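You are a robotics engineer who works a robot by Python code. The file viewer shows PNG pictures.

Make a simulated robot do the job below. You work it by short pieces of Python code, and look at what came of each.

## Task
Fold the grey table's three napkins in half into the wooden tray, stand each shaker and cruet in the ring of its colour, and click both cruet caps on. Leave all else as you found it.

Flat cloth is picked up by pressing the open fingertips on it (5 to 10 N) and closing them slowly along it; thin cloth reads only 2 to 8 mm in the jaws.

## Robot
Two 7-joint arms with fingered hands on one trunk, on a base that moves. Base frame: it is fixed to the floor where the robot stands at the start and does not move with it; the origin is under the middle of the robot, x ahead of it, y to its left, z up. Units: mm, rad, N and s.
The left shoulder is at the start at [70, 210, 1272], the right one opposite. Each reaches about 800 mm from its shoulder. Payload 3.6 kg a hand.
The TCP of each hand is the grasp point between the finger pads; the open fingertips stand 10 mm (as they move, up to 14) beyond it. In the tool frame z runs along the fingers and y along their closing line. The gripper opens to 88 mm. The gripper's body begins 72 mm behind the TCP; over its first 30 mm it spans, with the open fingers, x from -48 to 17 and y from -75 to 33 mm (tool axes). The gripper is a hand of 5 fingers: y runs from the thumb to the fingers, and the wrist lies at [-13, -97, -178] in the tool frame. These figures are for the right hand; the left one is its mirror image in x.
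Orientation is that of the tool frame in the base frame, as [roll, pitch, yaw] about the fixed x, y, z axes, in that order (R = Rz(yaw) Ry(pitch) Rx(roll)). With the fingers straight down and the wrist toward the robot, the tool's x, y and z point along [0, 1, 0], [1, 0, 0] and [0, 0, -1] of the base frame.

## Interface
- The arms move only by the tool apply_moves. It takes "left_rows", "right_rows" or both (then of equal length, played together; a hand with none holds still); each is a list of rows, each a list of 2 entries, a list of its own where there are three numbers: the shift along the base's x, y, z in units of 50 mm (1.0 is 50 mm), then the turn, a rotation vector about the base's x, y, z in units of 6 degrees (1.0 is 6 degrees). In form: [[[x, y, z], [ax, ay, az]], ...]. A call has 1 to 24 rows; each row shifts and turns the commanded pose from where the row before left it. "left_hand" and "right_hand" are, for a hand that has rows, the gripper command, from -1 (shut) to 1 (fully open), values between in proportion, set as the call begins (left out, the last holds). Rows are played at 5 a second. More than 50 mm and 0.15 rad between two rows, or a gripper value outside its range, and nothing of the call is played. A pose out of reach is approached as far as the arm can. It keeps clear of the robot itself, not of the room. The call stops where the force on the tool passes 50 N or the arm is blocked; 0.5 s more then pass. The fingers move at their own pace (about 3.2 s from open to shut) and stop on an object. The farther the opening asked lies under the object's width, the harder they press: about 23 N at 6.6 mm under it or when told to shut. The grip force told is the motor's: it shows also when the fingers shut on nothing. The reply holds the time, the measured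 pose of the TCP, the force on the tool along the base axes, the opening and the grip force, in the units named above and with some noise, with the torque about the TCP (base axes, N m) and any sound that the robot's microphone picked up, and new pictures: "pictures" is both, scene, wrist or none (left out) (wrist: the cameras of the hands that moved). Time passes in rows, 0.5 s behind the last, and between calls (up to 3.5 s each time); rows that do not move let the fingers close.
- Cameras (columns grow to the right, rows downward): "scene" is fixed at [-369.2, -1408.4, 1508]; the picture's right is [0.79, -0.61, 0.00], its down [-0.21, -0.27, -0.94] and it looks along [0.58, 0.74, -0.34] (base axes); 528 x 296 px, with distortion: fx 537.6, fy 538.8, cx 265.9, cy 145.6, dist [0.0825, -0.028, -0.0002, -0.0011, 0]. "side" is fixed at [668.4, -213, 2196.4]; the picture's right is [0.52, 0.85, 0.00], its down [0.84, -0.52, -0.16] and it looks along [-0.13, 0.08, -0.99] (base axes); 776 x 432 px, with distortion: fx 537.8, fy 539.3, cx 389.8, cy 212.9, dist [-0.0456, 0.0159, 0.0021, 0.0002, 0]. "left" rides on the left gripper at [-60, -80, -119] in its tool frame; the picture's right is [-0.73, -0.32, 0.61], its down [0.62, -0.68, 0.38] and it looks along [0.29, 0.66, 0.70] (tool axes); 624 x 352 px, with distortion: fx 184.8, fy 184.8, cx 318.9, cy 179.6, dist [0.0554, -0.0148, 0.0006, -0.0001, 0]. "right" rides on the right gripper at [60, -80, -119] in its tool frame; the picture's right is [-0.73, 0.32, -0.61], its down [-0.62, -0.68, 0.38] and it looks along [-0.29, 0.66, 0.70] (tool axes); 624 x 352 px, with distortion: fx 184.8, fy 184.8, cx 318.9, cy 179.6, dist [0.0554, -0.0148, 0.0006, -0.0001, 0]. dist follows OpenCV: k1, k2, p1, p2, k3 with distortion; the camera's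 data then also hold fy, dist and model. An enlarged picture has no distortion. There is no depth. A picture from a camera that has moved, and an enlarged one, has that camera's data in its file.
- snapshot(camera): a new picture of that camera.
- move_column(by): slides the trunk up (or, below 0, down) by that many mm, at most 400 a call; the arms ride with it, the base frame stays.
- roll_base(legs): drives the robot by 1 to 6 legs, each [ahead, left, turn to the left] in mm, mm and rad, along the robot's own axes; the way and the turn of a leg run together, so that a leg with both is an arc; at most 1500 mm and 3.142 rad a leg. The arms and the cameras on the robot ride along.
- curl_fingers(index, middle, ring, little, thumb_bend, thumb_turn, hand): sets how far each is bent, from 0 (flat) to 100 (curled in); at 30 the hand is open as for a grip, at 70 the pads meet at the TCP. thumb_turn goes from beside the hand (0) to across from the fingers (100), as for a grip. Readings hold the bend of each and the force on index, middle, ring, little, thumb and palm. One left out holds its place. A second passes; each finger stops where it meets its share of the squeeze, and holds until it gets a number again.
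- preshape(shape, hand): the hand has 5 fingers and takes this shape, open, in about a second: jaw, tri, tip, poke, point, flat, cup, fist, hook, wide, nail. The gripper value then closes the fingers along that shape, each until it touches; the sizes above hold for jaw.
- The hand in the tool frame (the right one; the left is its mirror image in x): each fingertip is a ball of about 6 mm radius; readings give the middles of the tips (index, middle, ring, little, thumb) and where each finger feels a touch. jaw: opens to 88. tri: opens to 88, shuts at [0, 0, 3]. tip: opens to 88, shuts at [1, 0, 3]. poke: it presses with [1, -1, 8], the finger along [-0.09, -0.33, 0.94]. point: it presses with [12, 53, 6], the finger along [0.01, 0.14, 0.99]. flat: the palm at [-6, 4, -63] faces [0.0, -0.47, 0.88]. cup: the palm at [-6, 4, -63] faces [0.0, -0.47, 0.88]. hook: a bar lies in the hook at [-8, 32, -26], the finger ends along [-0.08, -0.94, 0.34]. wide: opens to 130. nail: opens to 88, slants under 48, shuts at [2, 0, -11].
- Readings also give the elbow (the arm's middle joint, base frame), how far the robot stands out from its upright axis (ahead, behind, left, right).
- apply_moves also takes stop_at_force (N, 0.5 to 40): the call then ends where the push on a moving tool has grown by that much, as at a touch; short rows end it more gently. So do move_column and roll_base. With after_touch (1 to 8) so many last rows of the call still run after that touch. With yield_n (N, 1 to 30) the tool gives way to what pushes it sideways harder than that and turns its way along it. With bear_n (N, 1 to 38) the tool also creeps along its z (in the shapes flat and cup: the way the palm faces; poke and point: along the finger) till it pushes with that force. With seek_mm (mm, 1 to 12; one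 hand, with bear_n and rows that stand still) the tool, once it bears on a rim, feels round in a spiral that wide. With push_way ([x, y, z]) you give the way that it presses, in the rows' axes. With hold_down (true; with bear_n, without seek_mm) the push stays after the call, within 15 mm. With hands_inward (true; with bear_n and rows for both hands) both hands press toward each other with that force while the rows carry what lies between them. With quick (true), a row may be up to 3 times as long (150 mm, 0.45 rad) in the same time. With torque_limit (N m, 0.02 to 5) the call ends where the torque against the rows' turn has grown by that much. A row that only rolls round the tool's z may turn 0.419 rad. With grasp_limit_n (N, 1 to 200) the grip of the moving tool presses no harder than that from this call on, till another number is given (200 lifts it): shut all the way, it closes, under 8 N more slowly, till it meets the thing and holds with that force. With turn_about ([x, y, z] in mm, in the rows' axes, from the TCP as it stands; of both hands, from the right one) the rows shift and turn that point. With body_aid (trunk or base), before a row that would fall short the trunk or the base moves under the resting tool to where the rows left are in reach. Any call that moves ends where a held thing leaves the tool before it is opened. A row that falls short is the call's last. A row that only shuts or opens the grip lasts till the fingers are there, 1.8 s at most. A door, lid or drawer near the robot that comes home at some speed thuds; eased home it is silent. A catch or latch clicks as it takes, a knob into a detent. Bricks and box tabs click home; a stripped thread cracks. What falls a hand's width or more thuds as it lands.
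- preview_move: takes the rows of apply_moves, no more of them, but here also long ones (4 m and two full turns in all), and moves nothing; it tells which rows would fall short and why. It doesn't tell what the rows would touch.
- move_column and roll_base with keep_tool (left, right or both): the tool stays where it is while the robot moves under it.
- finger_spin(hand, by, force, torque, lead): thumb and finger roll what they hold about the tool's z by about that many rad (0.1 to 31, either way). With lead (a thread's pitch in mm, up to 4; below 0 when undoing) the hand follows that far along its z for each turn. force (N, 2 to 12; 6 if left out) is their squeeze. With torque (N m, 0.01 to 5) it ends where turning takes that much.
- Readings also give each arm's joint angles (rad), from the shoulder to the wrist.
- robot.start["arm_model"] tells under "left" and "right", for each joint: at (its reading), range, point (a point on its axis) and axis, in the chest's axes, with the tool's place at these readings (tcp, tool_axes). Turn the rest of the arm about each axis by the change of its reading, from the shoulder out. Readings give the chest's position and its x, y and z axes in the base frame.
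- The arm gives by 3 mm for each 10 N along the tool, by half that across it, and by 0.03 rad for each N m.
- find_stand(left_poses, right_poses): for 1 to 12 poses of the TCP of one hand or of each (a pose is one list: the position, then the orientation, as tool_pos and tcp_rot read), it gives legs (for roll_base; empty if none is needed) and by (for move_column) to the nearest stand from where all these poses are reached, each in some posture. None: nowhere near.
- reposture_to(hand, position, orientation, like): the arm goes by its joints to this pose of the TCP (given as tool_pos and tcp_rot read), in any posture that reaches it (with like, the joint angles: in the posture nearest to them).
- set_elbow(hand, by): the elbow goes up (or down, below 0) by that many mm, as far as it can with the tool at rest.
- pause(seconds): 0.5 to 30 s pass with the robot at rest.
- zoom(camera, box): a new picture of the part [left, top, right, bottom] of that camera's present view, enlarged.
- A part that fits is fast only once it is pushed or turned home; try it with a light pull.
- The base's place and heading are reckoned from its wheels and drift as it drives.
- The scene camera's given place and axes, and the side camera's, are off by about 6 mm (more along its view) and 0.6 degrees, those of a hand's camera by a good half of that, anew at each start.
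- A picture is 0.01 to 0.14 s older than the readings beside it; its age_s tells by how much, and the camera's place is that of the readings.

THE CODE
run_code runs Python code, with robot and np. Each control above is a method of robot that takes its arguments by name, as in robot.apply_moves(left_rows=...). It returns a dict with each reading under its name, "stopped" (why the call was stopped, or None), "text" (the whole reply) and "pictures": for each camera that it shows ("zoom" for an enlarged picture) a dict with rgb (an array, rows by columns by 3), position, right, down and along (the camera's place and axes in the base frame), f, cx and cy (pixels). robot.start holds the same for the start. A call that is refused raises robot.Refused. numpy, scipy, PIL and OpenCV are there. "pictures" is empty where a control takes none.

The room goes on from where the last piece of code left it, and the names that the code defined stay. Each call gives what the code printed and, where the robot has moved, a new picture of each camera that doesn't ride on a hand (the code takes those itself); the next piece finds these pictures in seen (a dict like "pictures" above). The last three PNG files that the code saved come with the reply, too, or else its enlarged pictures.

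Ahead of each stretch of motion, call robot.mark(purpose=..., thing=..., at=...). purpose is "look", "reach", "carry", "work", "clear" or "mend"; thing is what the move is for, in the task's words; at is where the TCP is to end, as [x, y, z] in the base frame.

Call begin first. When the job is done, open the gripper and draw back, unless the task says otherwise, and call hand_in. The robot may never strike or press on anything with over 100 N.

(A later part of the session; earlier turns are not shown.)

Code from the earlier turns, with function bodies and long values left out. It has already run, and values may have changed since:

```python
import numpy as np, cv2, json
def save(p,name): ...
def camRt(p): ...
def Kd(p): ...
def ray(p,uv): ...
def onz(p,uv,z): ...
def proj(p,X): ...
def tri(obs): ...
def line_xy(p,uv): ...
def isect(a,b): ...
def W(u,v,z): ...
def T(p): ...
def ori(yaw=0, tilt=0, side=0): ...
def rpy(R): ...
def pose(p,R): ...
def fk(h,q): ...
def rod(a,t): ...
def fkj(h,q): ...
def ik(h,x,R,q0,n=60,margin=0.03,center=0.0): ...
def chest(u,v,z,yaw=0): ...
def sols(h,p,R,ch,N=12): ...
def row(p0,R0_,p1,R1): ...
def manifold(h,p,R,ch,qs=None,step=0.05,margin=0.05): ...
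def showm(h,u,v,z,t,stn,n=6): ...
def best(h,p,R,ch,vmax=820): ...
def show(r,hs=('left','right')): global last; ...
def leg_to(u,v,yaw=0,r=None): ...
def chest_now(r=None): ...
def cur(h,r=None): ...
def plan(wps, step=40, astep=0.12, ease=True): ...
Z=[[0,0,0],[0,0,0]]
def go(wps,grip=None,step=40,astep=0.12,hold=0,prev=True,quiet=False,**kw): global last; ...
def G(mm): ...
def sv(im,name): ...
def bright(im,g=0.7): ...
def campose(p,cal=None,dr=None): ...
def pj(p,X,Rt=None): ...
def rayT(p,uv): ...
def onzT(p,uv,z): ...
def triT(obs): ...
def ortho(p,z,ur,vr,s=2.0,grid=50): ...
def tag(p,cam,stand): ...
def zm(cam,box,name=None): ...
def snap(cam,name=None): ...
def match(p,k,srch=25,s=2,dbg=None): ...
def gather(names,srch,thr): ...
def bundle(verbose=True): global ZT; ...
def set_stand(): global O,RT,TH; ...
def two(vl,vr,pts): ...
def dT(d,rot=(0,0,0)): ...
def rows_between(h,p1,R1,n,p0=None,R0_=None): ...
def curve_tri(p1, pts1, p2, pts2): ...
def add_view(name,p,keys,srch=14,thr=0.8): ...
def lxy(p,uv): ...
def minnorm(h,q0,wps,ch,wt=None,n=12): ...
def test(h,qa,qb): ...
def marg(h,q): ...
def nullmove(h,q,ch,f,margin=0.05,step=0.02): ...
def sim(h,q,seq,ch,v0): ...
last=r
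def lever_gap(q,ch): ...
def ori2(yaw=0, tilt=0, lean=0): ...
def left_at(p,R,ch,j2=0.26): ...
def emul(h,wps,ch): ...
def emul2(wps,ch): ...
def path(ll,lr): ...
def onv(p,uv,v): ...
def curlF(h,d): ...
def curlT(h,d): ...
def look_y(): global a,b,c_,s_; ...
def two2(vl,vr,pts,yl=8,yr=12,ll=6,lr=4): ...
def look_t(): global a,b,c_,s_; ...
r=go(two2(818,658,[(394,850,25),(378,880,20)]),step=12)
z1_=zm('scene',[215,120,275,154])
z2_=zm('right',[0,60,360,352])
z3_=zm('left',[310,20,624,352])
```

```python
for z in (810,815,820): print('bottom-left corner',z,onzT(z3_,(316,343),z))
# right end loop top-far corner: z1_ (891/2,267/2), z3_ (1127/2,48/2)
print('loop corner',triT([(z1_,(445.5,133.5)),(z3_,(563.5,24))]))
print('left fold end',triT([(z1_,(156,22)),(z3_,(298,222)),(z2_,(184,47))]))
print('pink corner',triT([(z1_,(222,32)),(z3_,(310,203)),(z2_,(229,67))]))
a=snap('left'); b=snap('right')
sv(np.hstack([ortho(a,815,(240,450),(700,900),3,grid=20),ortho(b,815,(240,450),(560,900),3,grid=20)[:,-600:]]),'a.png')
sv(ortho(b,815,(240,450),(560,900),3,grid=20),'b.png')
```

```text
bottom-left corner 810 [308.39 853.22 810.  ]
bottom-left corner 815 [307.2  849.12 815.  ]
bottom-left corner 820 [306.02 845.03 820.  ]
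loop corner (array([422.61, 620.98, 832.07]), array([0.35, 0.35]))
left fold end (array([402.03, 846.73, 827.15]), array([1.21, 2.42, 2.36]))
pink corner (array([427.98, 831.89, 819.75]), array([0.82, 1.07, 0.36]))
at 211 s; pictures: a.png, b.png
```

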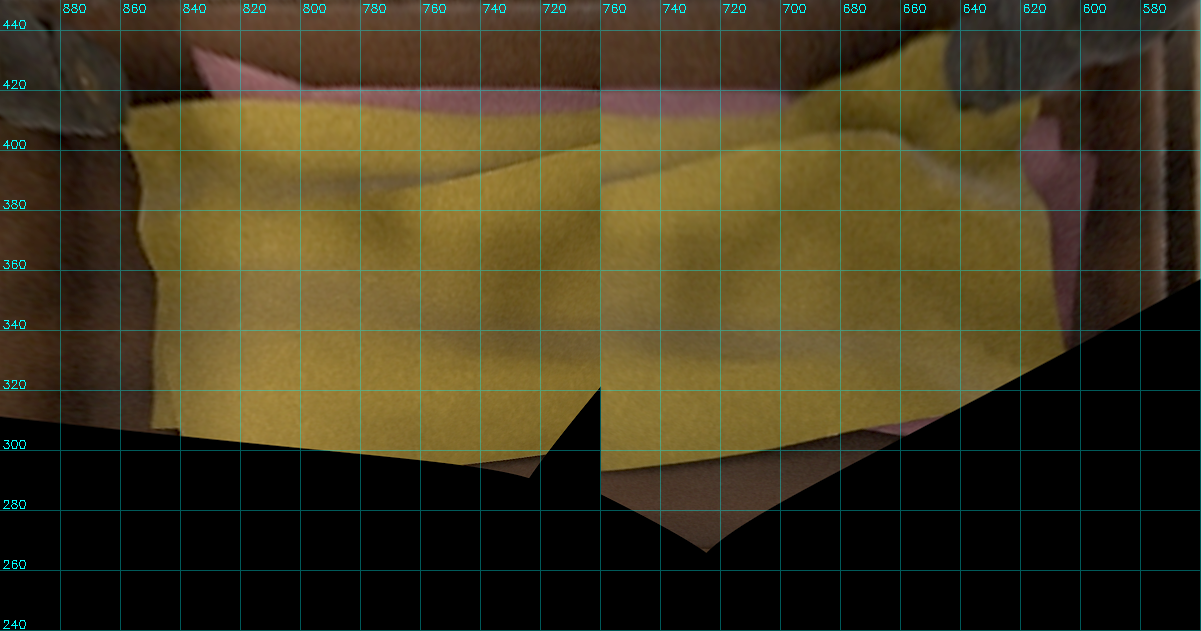

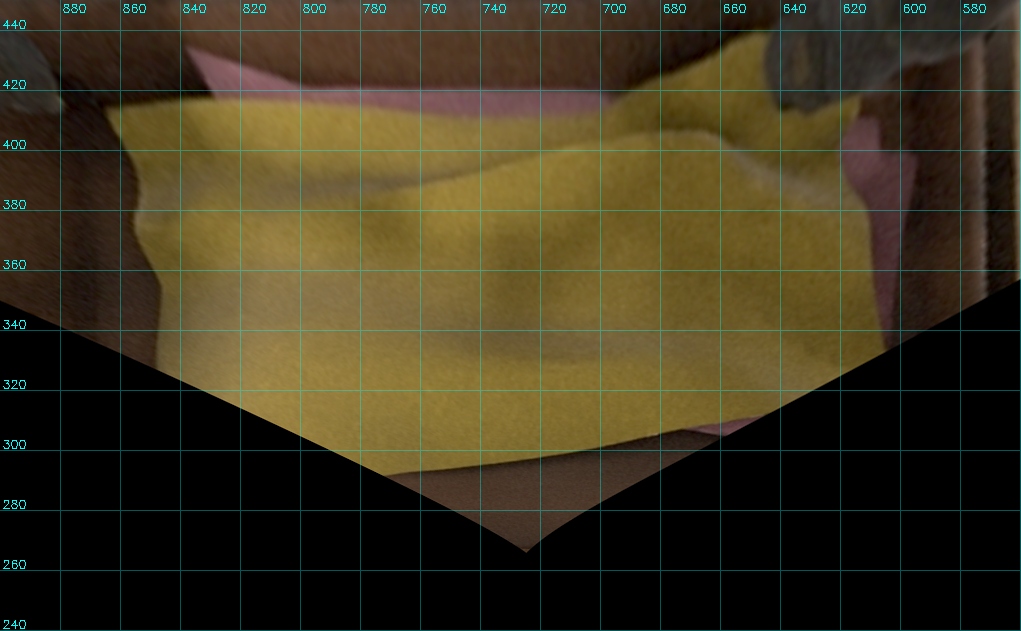

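```python
robot.mark(purpose='work',thing='yellow napkin',at=list(map(float,W(352,820,822))))
r=go({'left':[(W(356,820,850),ori2(8,20,4)),(W(352,820,832),ori2(8,20,3))]},grip=G(4),step=14,quiet=True)
r=go({'left':[(W(352,820,818),ori2(8,20,3))]},step=2,stop_at_force=3)
print(last['left_fingertips'])
look_t()
```

```text
stopped: None t 214.8
left T [351.38 819.84 819.5 ] rot [2.79, -0.046, 1.605] F [-1.2, -1.9, 1.5] open 4.8 grip 0.0 ff [0.0, 0.1, 0.1, 0.1, 0.0, 0.1] elbow [ -72.  767. 1062.] q [0.456, 0.213, -0.524, 0.949, 0.15, -0.3, 0.244]
base [186.2, -4.5, 0.263] chest [-182.9   442.31 1322.5 ]
left joints allow a turn about the tool's z of: [0.175, -0.349] | stops so far: 1
[[-5.6, 6.8, 2.9], [10.0, 7.4, 2.9], [22.9, 8.2, 0.1], [36.3, 10.1, -9.7], [0.4, -8.1, 1.5]]
at 215 s; pictures: scene, side, c.png, b.png, a.png
```

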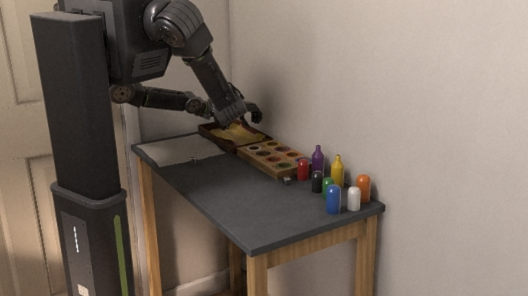

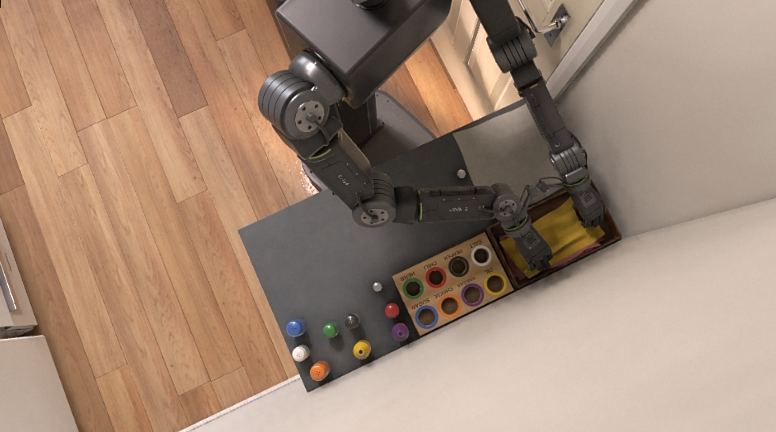

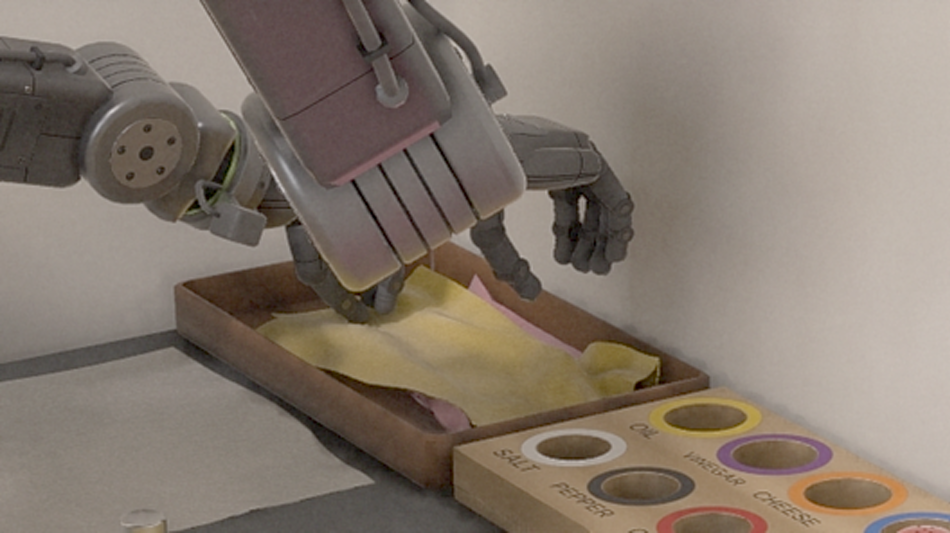

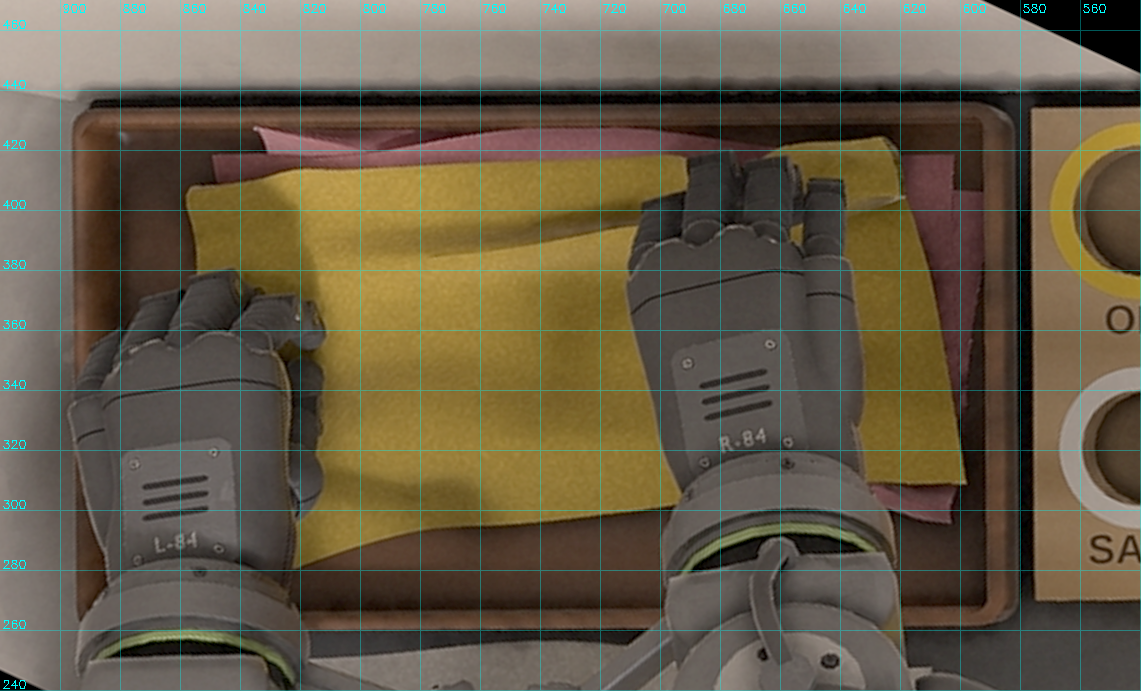

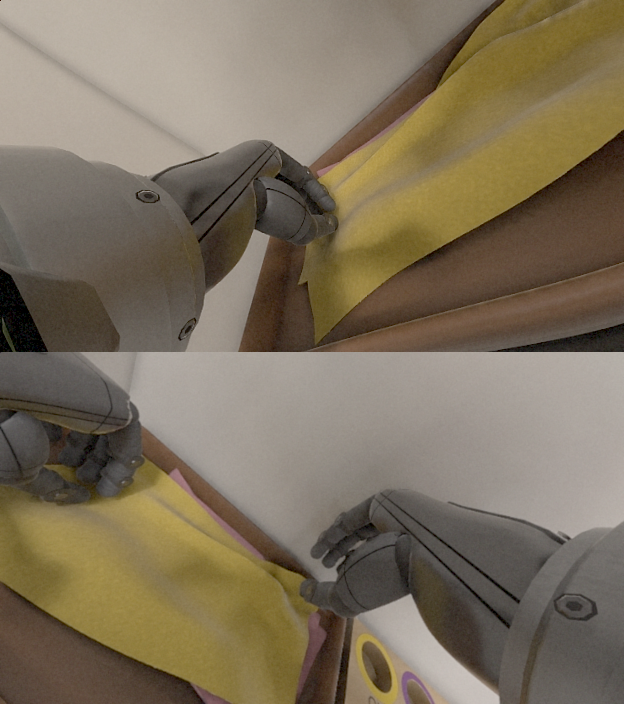

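```python
for z in (809,815,820): print(z,onzT(a,(316,344),z),onzT(a,(299,284),z))
robot.mark(purpose='work',thing='yellow napkin',at=list(map(float,W(374,821,821))))
r=go({'left':[(W(352,820,820.6),ori2(8,20,3)),(W(374,822,821),ori2(8,20,3))]},step=[1.5,5])
look_t()
```

```text
809 [273.55 838.04 809.  ] [311.45 858.84 809.  ]
815 [271.6  831.74 815.  ] [307.11 851.23 815.  ]
820 [269.97 826.49 820.  ] [303.49 844.89 820.  ]
stopped: None t 216.7
left T [373.65 822.23 820.6 ] rot [2.799, -0.051, 1.613] F [-1.3, -1.0, 1.8] open 3.3 grip 0.1 ff [0.0, 0.0, 0.0, 0.0, 0.0, 0.0] elbow [ -43.  761. 1076.] q [0.552, 0.162, -0.541, 0.792, 0.162, -0.264, 0.232]
base [186.2, -4.5, 0.263] chest [-182.99  442.3  1322.5 ]
left joints allow a turn about the tool's z of: [0.175, -0.349] | stops so far: 1
at 217 s; pictures: scene, side, c.png, b.png, a.png
```

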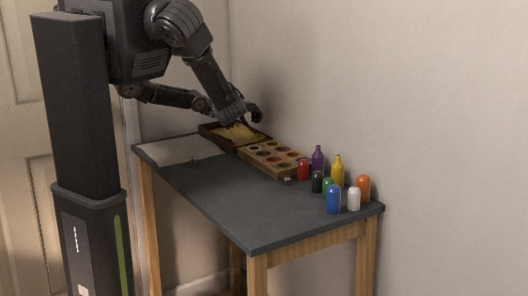

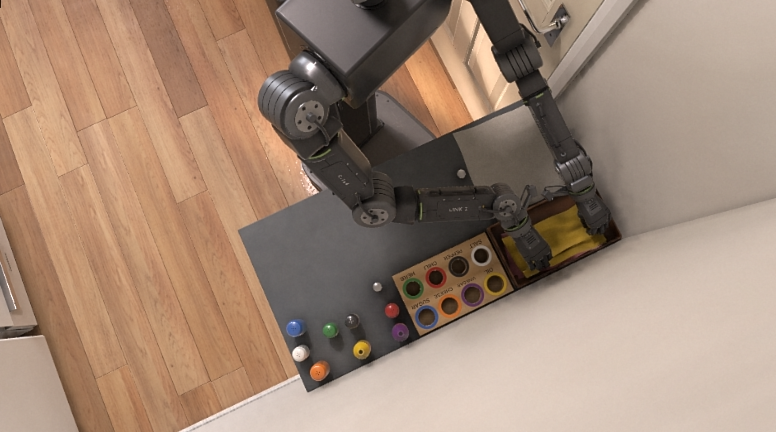

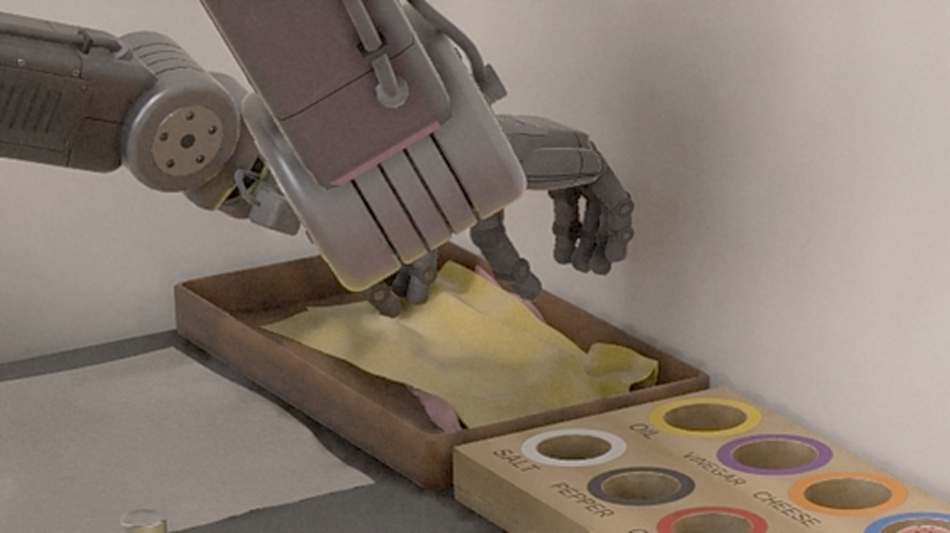

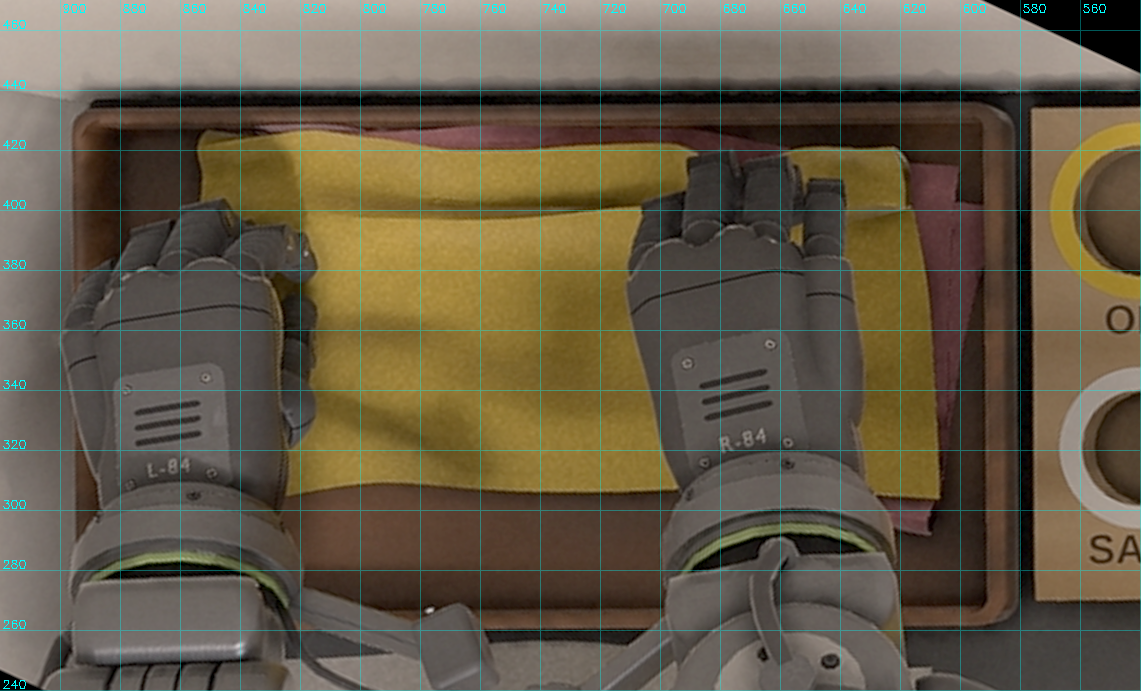

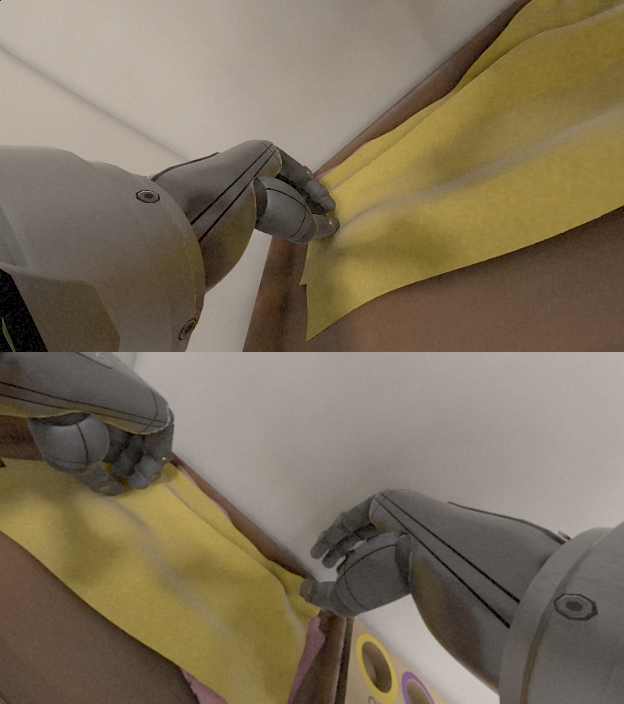

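```python
robot.mark(purpose='mend',thing='yellow napkin',at=list(map(float,W(349,821,823))))
r=go({'left':[(W(349,821,819.8),ori2(8,20,3))]},step=6,quiet=True); print(last['left_wrist_force'],T(last['left_tool_pos']))
r=go({'left':[(W(349,821,823),ori2(8,20,3))]},step=3,hold=2)
look_t()
```

```text
[0.8, -1.8, 1.1] [350.26 820.82 819.4 ]
stopped: None t 219.9
left T [348.27 821.5  821.9 ] rot [2.794, -0.044, 1.613] F [0.1, -1.6, -1.0] open 5.7 grip 0.1 ff [0.1, 0.0, 0.1, 0.0, 0.0, 0.1] elbow [ -77.  767. 1059.] q [0.438, 0.22, -0.508, 0.986, 0.141, -0.326, 0.248]
base [186.2, -4.5, 0.263] chest [-182.43  442.67 1322.4 ]
left joints allow a turn about the tool's z of: [0.175, -0.349] | stops so far: 1
at 220 s; pictures: scene, side, c.png, b.png, a.png
```

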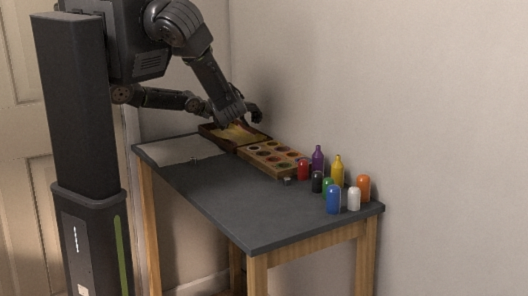

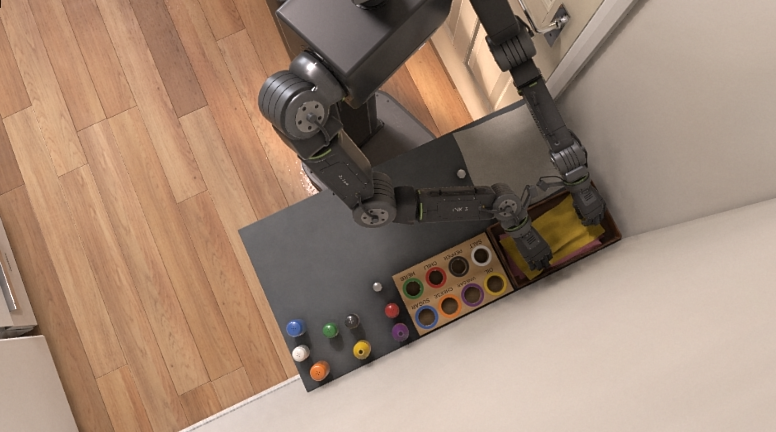

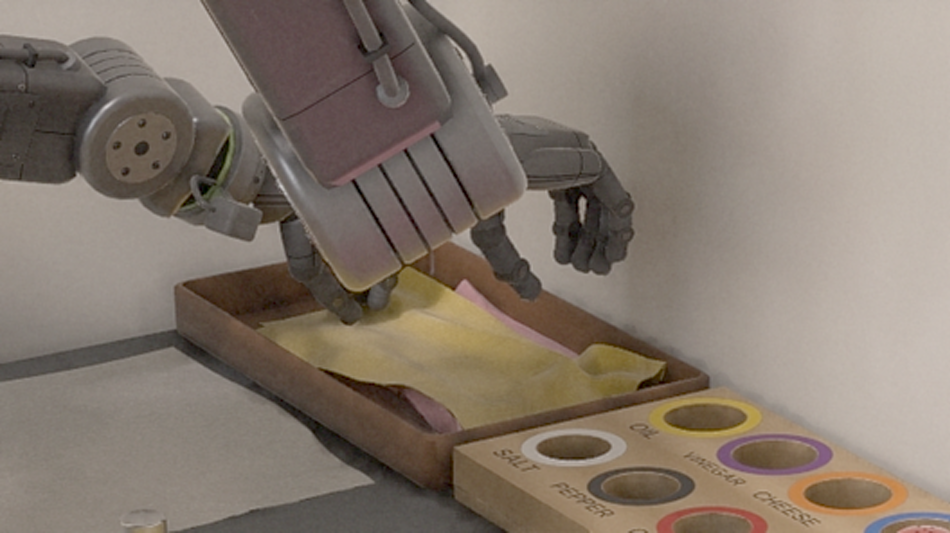

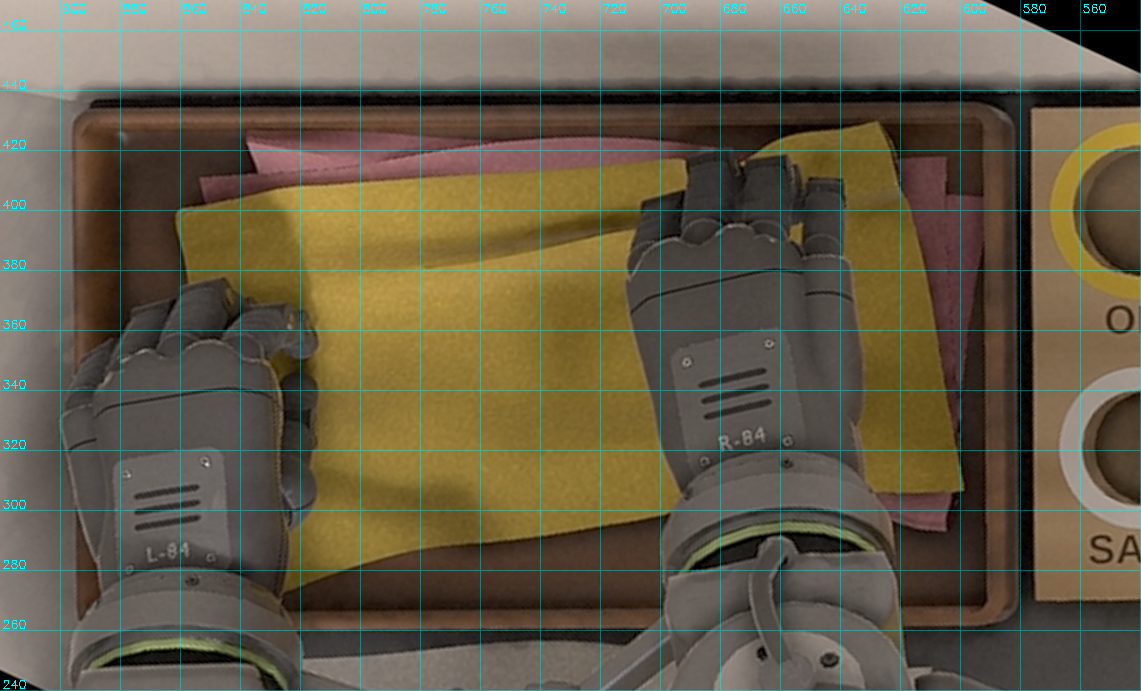

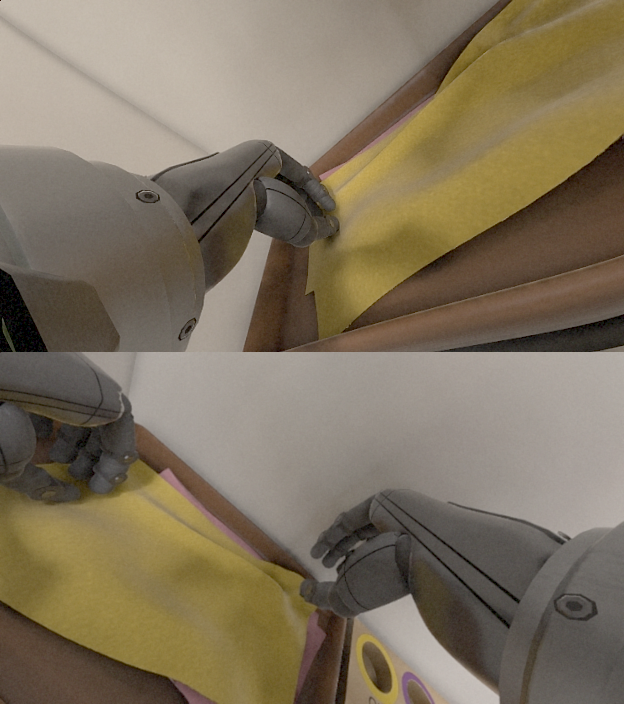

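```python
robot.mark(purpose='work',thing='yellow napkin',at=list(map(float,W(366,822,823))))
r=go({'left':[(W(352,821.5,823.2),ori2(8,20,3)),(W(366,822,823.4),ori2(8,20,3))]},step=4)
look_t()
```

```text
stopped: None t 221.6
left T [366.72 821.22 823.7 ] rot [2.789, -0.049, 1.613] F [-0.2, -1.4, -1.1] open 3.7 grip 0.0 ff [0.0, 0.0, 0.1, 0.1, 0.0, 0.0] elbow [ -56.  762. 1068.] q [0.504, 0.18, -0.518, 0.878, 0.143, -0.29, 0.237]
base [186.2, -4.5, 0.263] chest [-182.22  442.59 1322.5 ]
left joints allow a turn about the tool's z of: [0.175, -0.349] | stops so far: 1
at 222 s; pictures: scene, side, c.png, b.png, a.png
```

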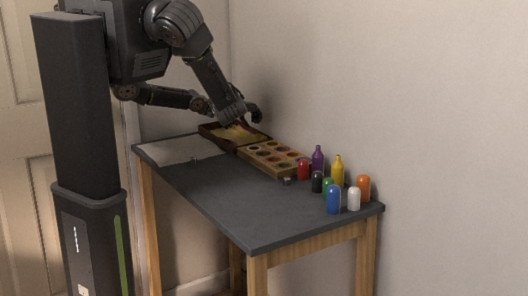

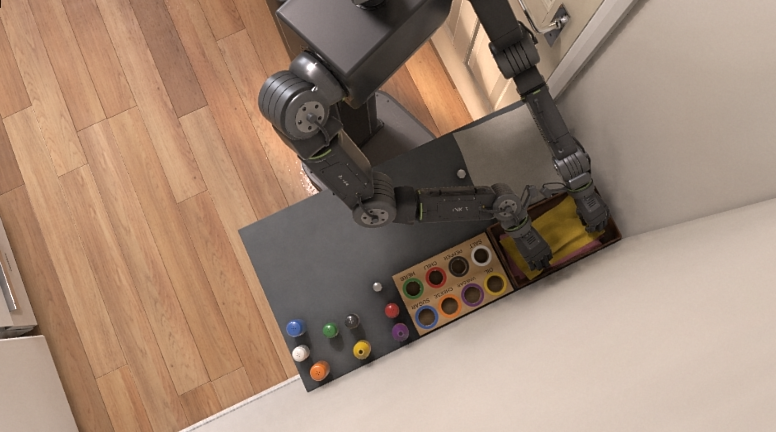

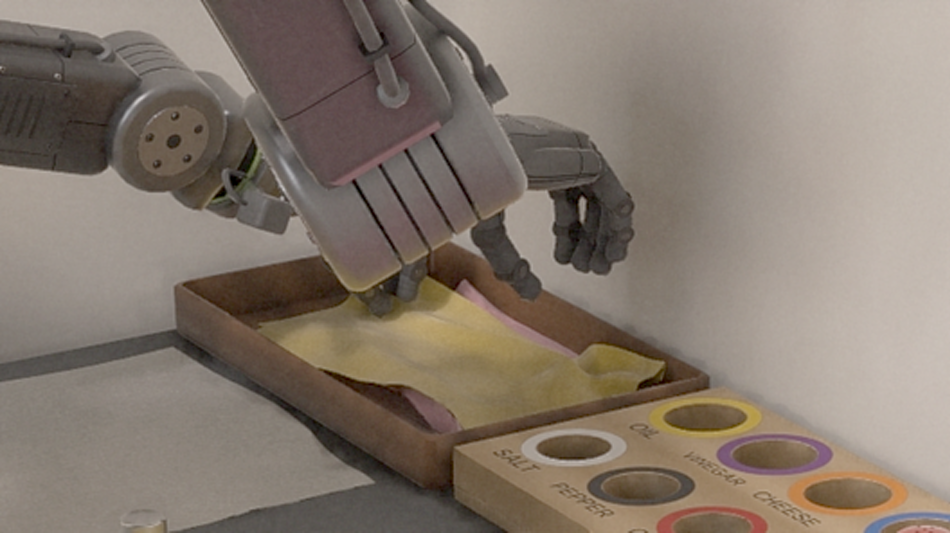

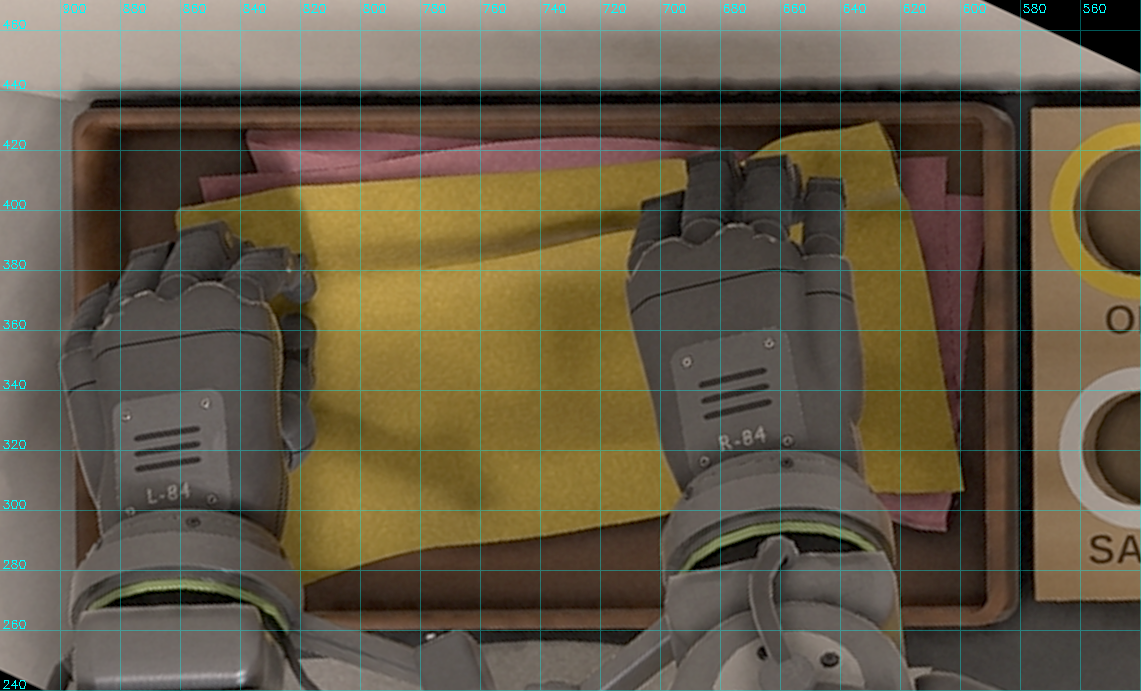

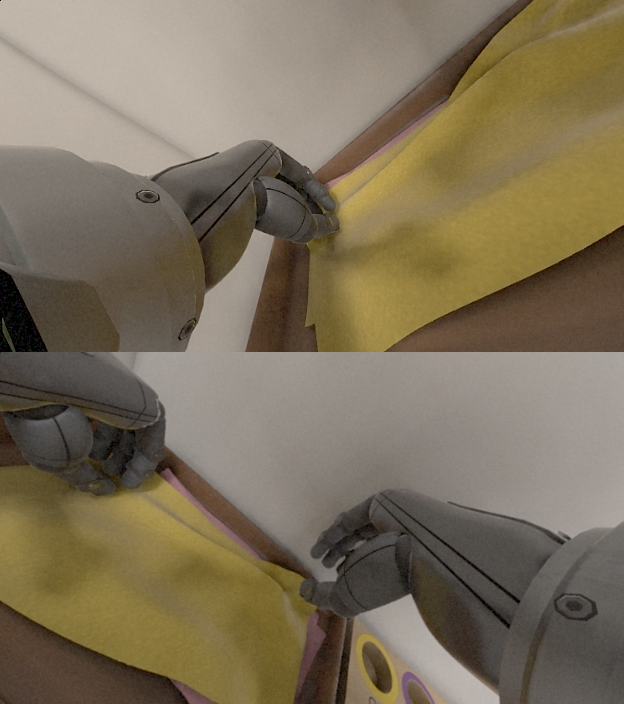

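```python
robot.mark(purpose='clear',thing='yellow napkin',at=list(map(float,W(300,820,880))))
r=robot.move_column(by=70); show(r)
ch=chest_now(); q=np.array(last['left_joint angles'])
for p,R in [(W(300,820,870),ori2(8,10,4)),(W(260,822,830),ori2(8,0,4)),(W(245,822,816),ori2(8,-3,4))]:
    q,pts=ik('left',ch[1].T@(p-ch[0]),ch[1].T@R,q,margin=0); print(q.round(2),T(ch[1]@pts[3]+ch[0]).round(),lever_gap(q,ch))
r=go({'left':[(W(305,820,868),ori2(8,10,4))],'right':[(W(300,640,945),ori2(8,10,4))]},grip=G(28),step=25)
look_t()
```

```text
stopped: None t 223.2
left T [367.18 821.58 893.5 ] rot [2.789, -0.051, 1.614] F [-0.1, -1.8, -1.2] open 3.7 grip 0.0 ff [0.0, 0.1, 0.0, 0.1, 0.0, 0.1] elbow [ -55.  764. 1139.] q [0.51, 0.187, -0.536, 0.874, 0.133, -0.288, 0.264]
right T [377.72 658.2  950.2 ] rot [2.785, -0.067, 1.688] F [-1.0, -1.3, -1.1] open 19.4 grip 0.1 ff [0.0, 0.0, 0.0, 0.0, 0.1, 0.0] elbow [ 119.  336. 1139.] q [0.55, 0.079, -0.986, 1.187, -0.463, -0.99, 1.377]
base [186.2, -4.5, 0.263] chest [-181.95  442.83 1392.4 ]
stops so far: 1
[ 0.38  0.29 -0.56  1.12  0.18 -0.53  0.27] [-101.  782. 1124.] 105.0810336513614
[ 0.38  0.32 -0.62  1.05  0.28 -0.62  0.22] [-103.  787. 1125.] 96.57835910335172
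[ 0.38  0.32 -0.63  1.03  0.31 -0.64  0.2 ] [-105.  787. 1125.] 93.03169769253402
stopped: None t 224.8
left T [304.28 819.7  868.3 ] rot [2.972, -0.072, 1.604] F [0.1, -1.0, -0.6] open 27.1 grip 0.0 ff [0.0, 0.0, 0.1, 0.0, 0.0, 0.0] elbow [ -98.  779. 1126.] q [0.389, 0.284, -0.562, 1.094, 0.185, -0.529, 0.257]
right T [300.2  640.03 945.3 ] rot [2.972, -0.065, 1.61] F [-0.1, -1.1, -0.3] open 28.2 grip 0.0 ff [0.0, 0.0, 0.0, 0.0, 0.0, 0.1] elbow [  87.  318. 1117.] q [0.412, 0.091, -0.953, 1.445, -0.361, -1.253, 1.278]
base [186.2, -4.5, 0.263] chest [-182.43  442.67 1392.4 ]
left joints allow a turn about the tool's z of: [0.349, -0.873] | right joints allow a turn about the tool's z of: [0.349, -1.396] | stops so far: 1
at 225 s; pictures: scene, side, c.png, b.png, a.png
```

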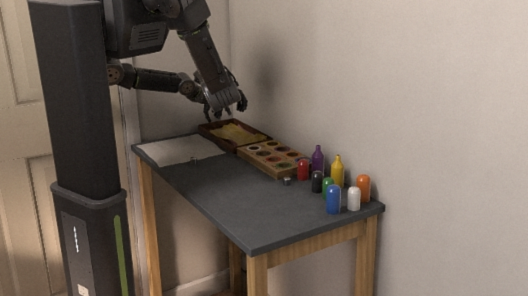

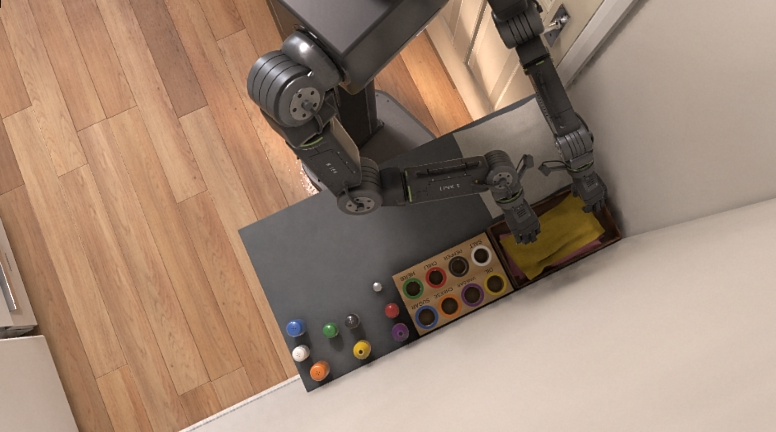

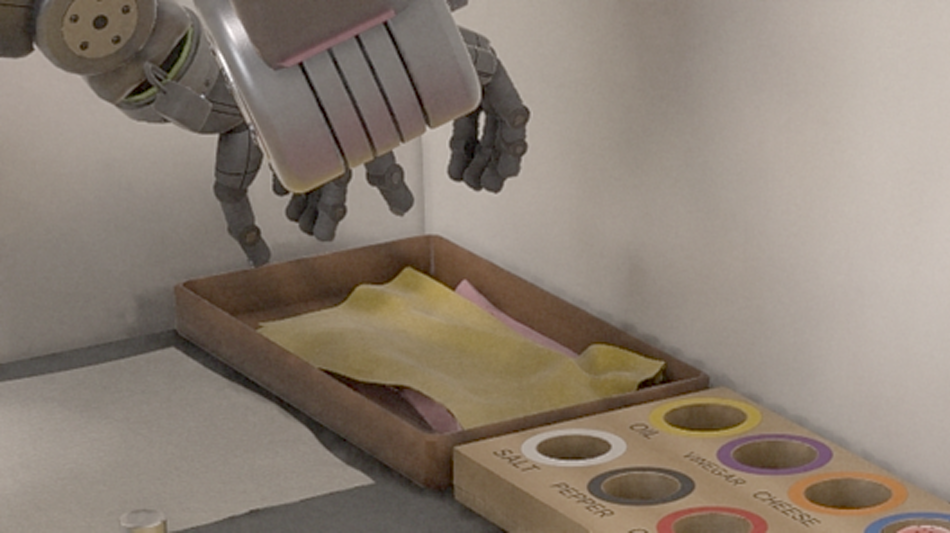

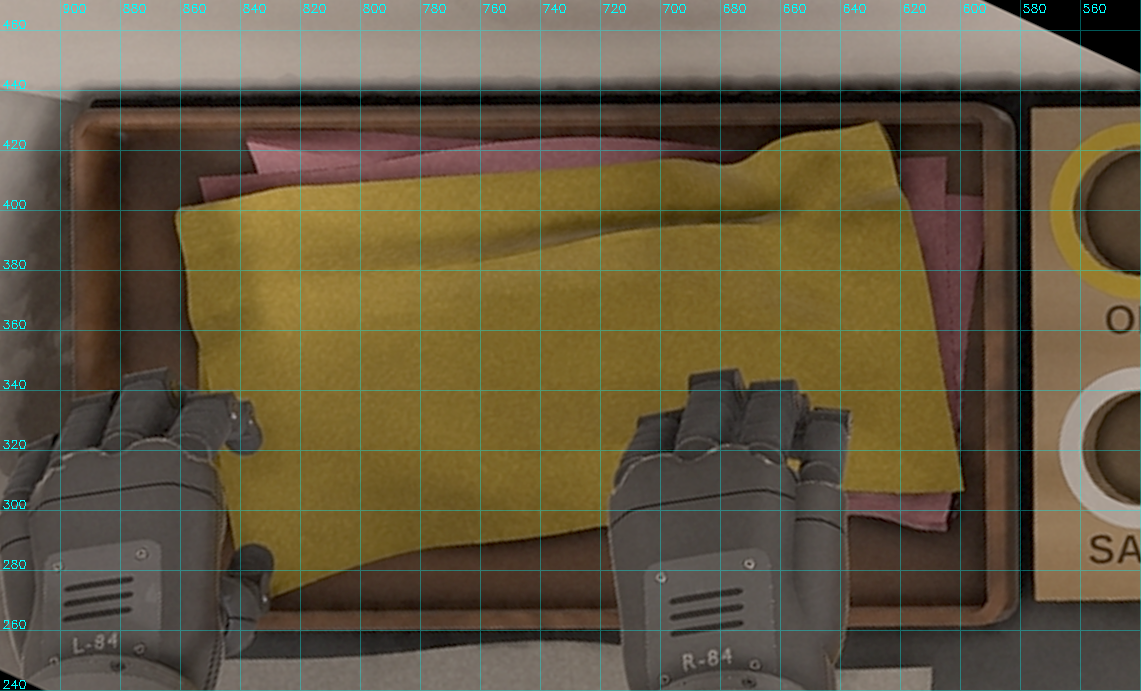

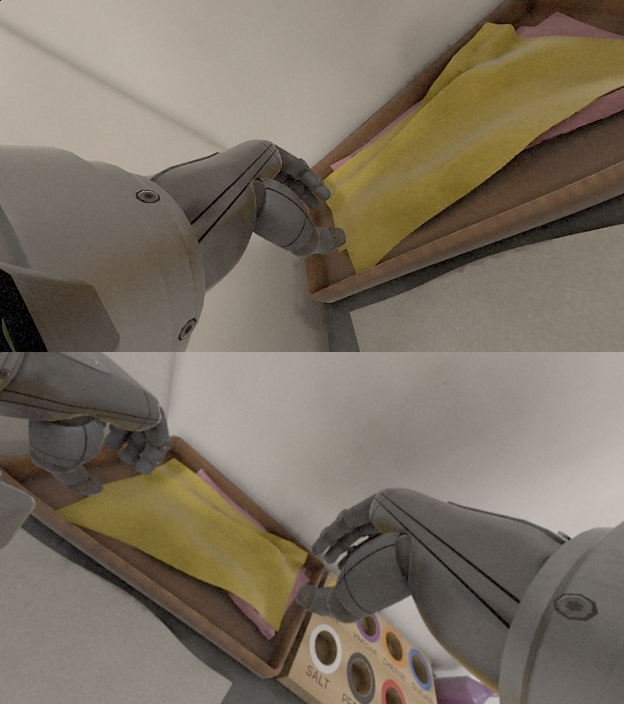

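```python
z3_=zm('left',[320,150,480,300]); sv(cv2.resize(bright(z3_['rgb'],.5),None,fx=2.4,fy=2.4,interpolation=cv2.INTER_CUBIC),'b.png')
z2_=zm('right',[40,90,300,300]); sv(cv2.resize(bright(z2_['rgb'],.5),None,fx=2.4,fy=2.4,interpolation=cv2.INTER_CUBIC),'a.png')
z4_=zm('left',[420,10,624,180]); sv(cv2.resize(bright(z4_['rgb'],.5),None,fx=2.4,fy=2.4,interpolation=cv2.INTER_CUBIC),'c.png')
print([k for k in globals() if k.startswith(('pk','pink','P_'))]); import os; print(sorted(os.listdir('.'),key=os.path.getmtime)[-60:])
```

```text
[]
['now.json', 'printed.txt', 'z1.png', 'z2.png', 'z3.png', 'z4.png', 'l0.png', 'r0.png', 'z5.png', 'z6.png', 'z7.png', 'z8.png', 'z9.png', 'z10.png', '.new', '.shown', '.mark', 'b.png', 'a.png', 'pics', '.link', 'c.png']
at 225 s; pictures: b.png, a.png, c.png
```

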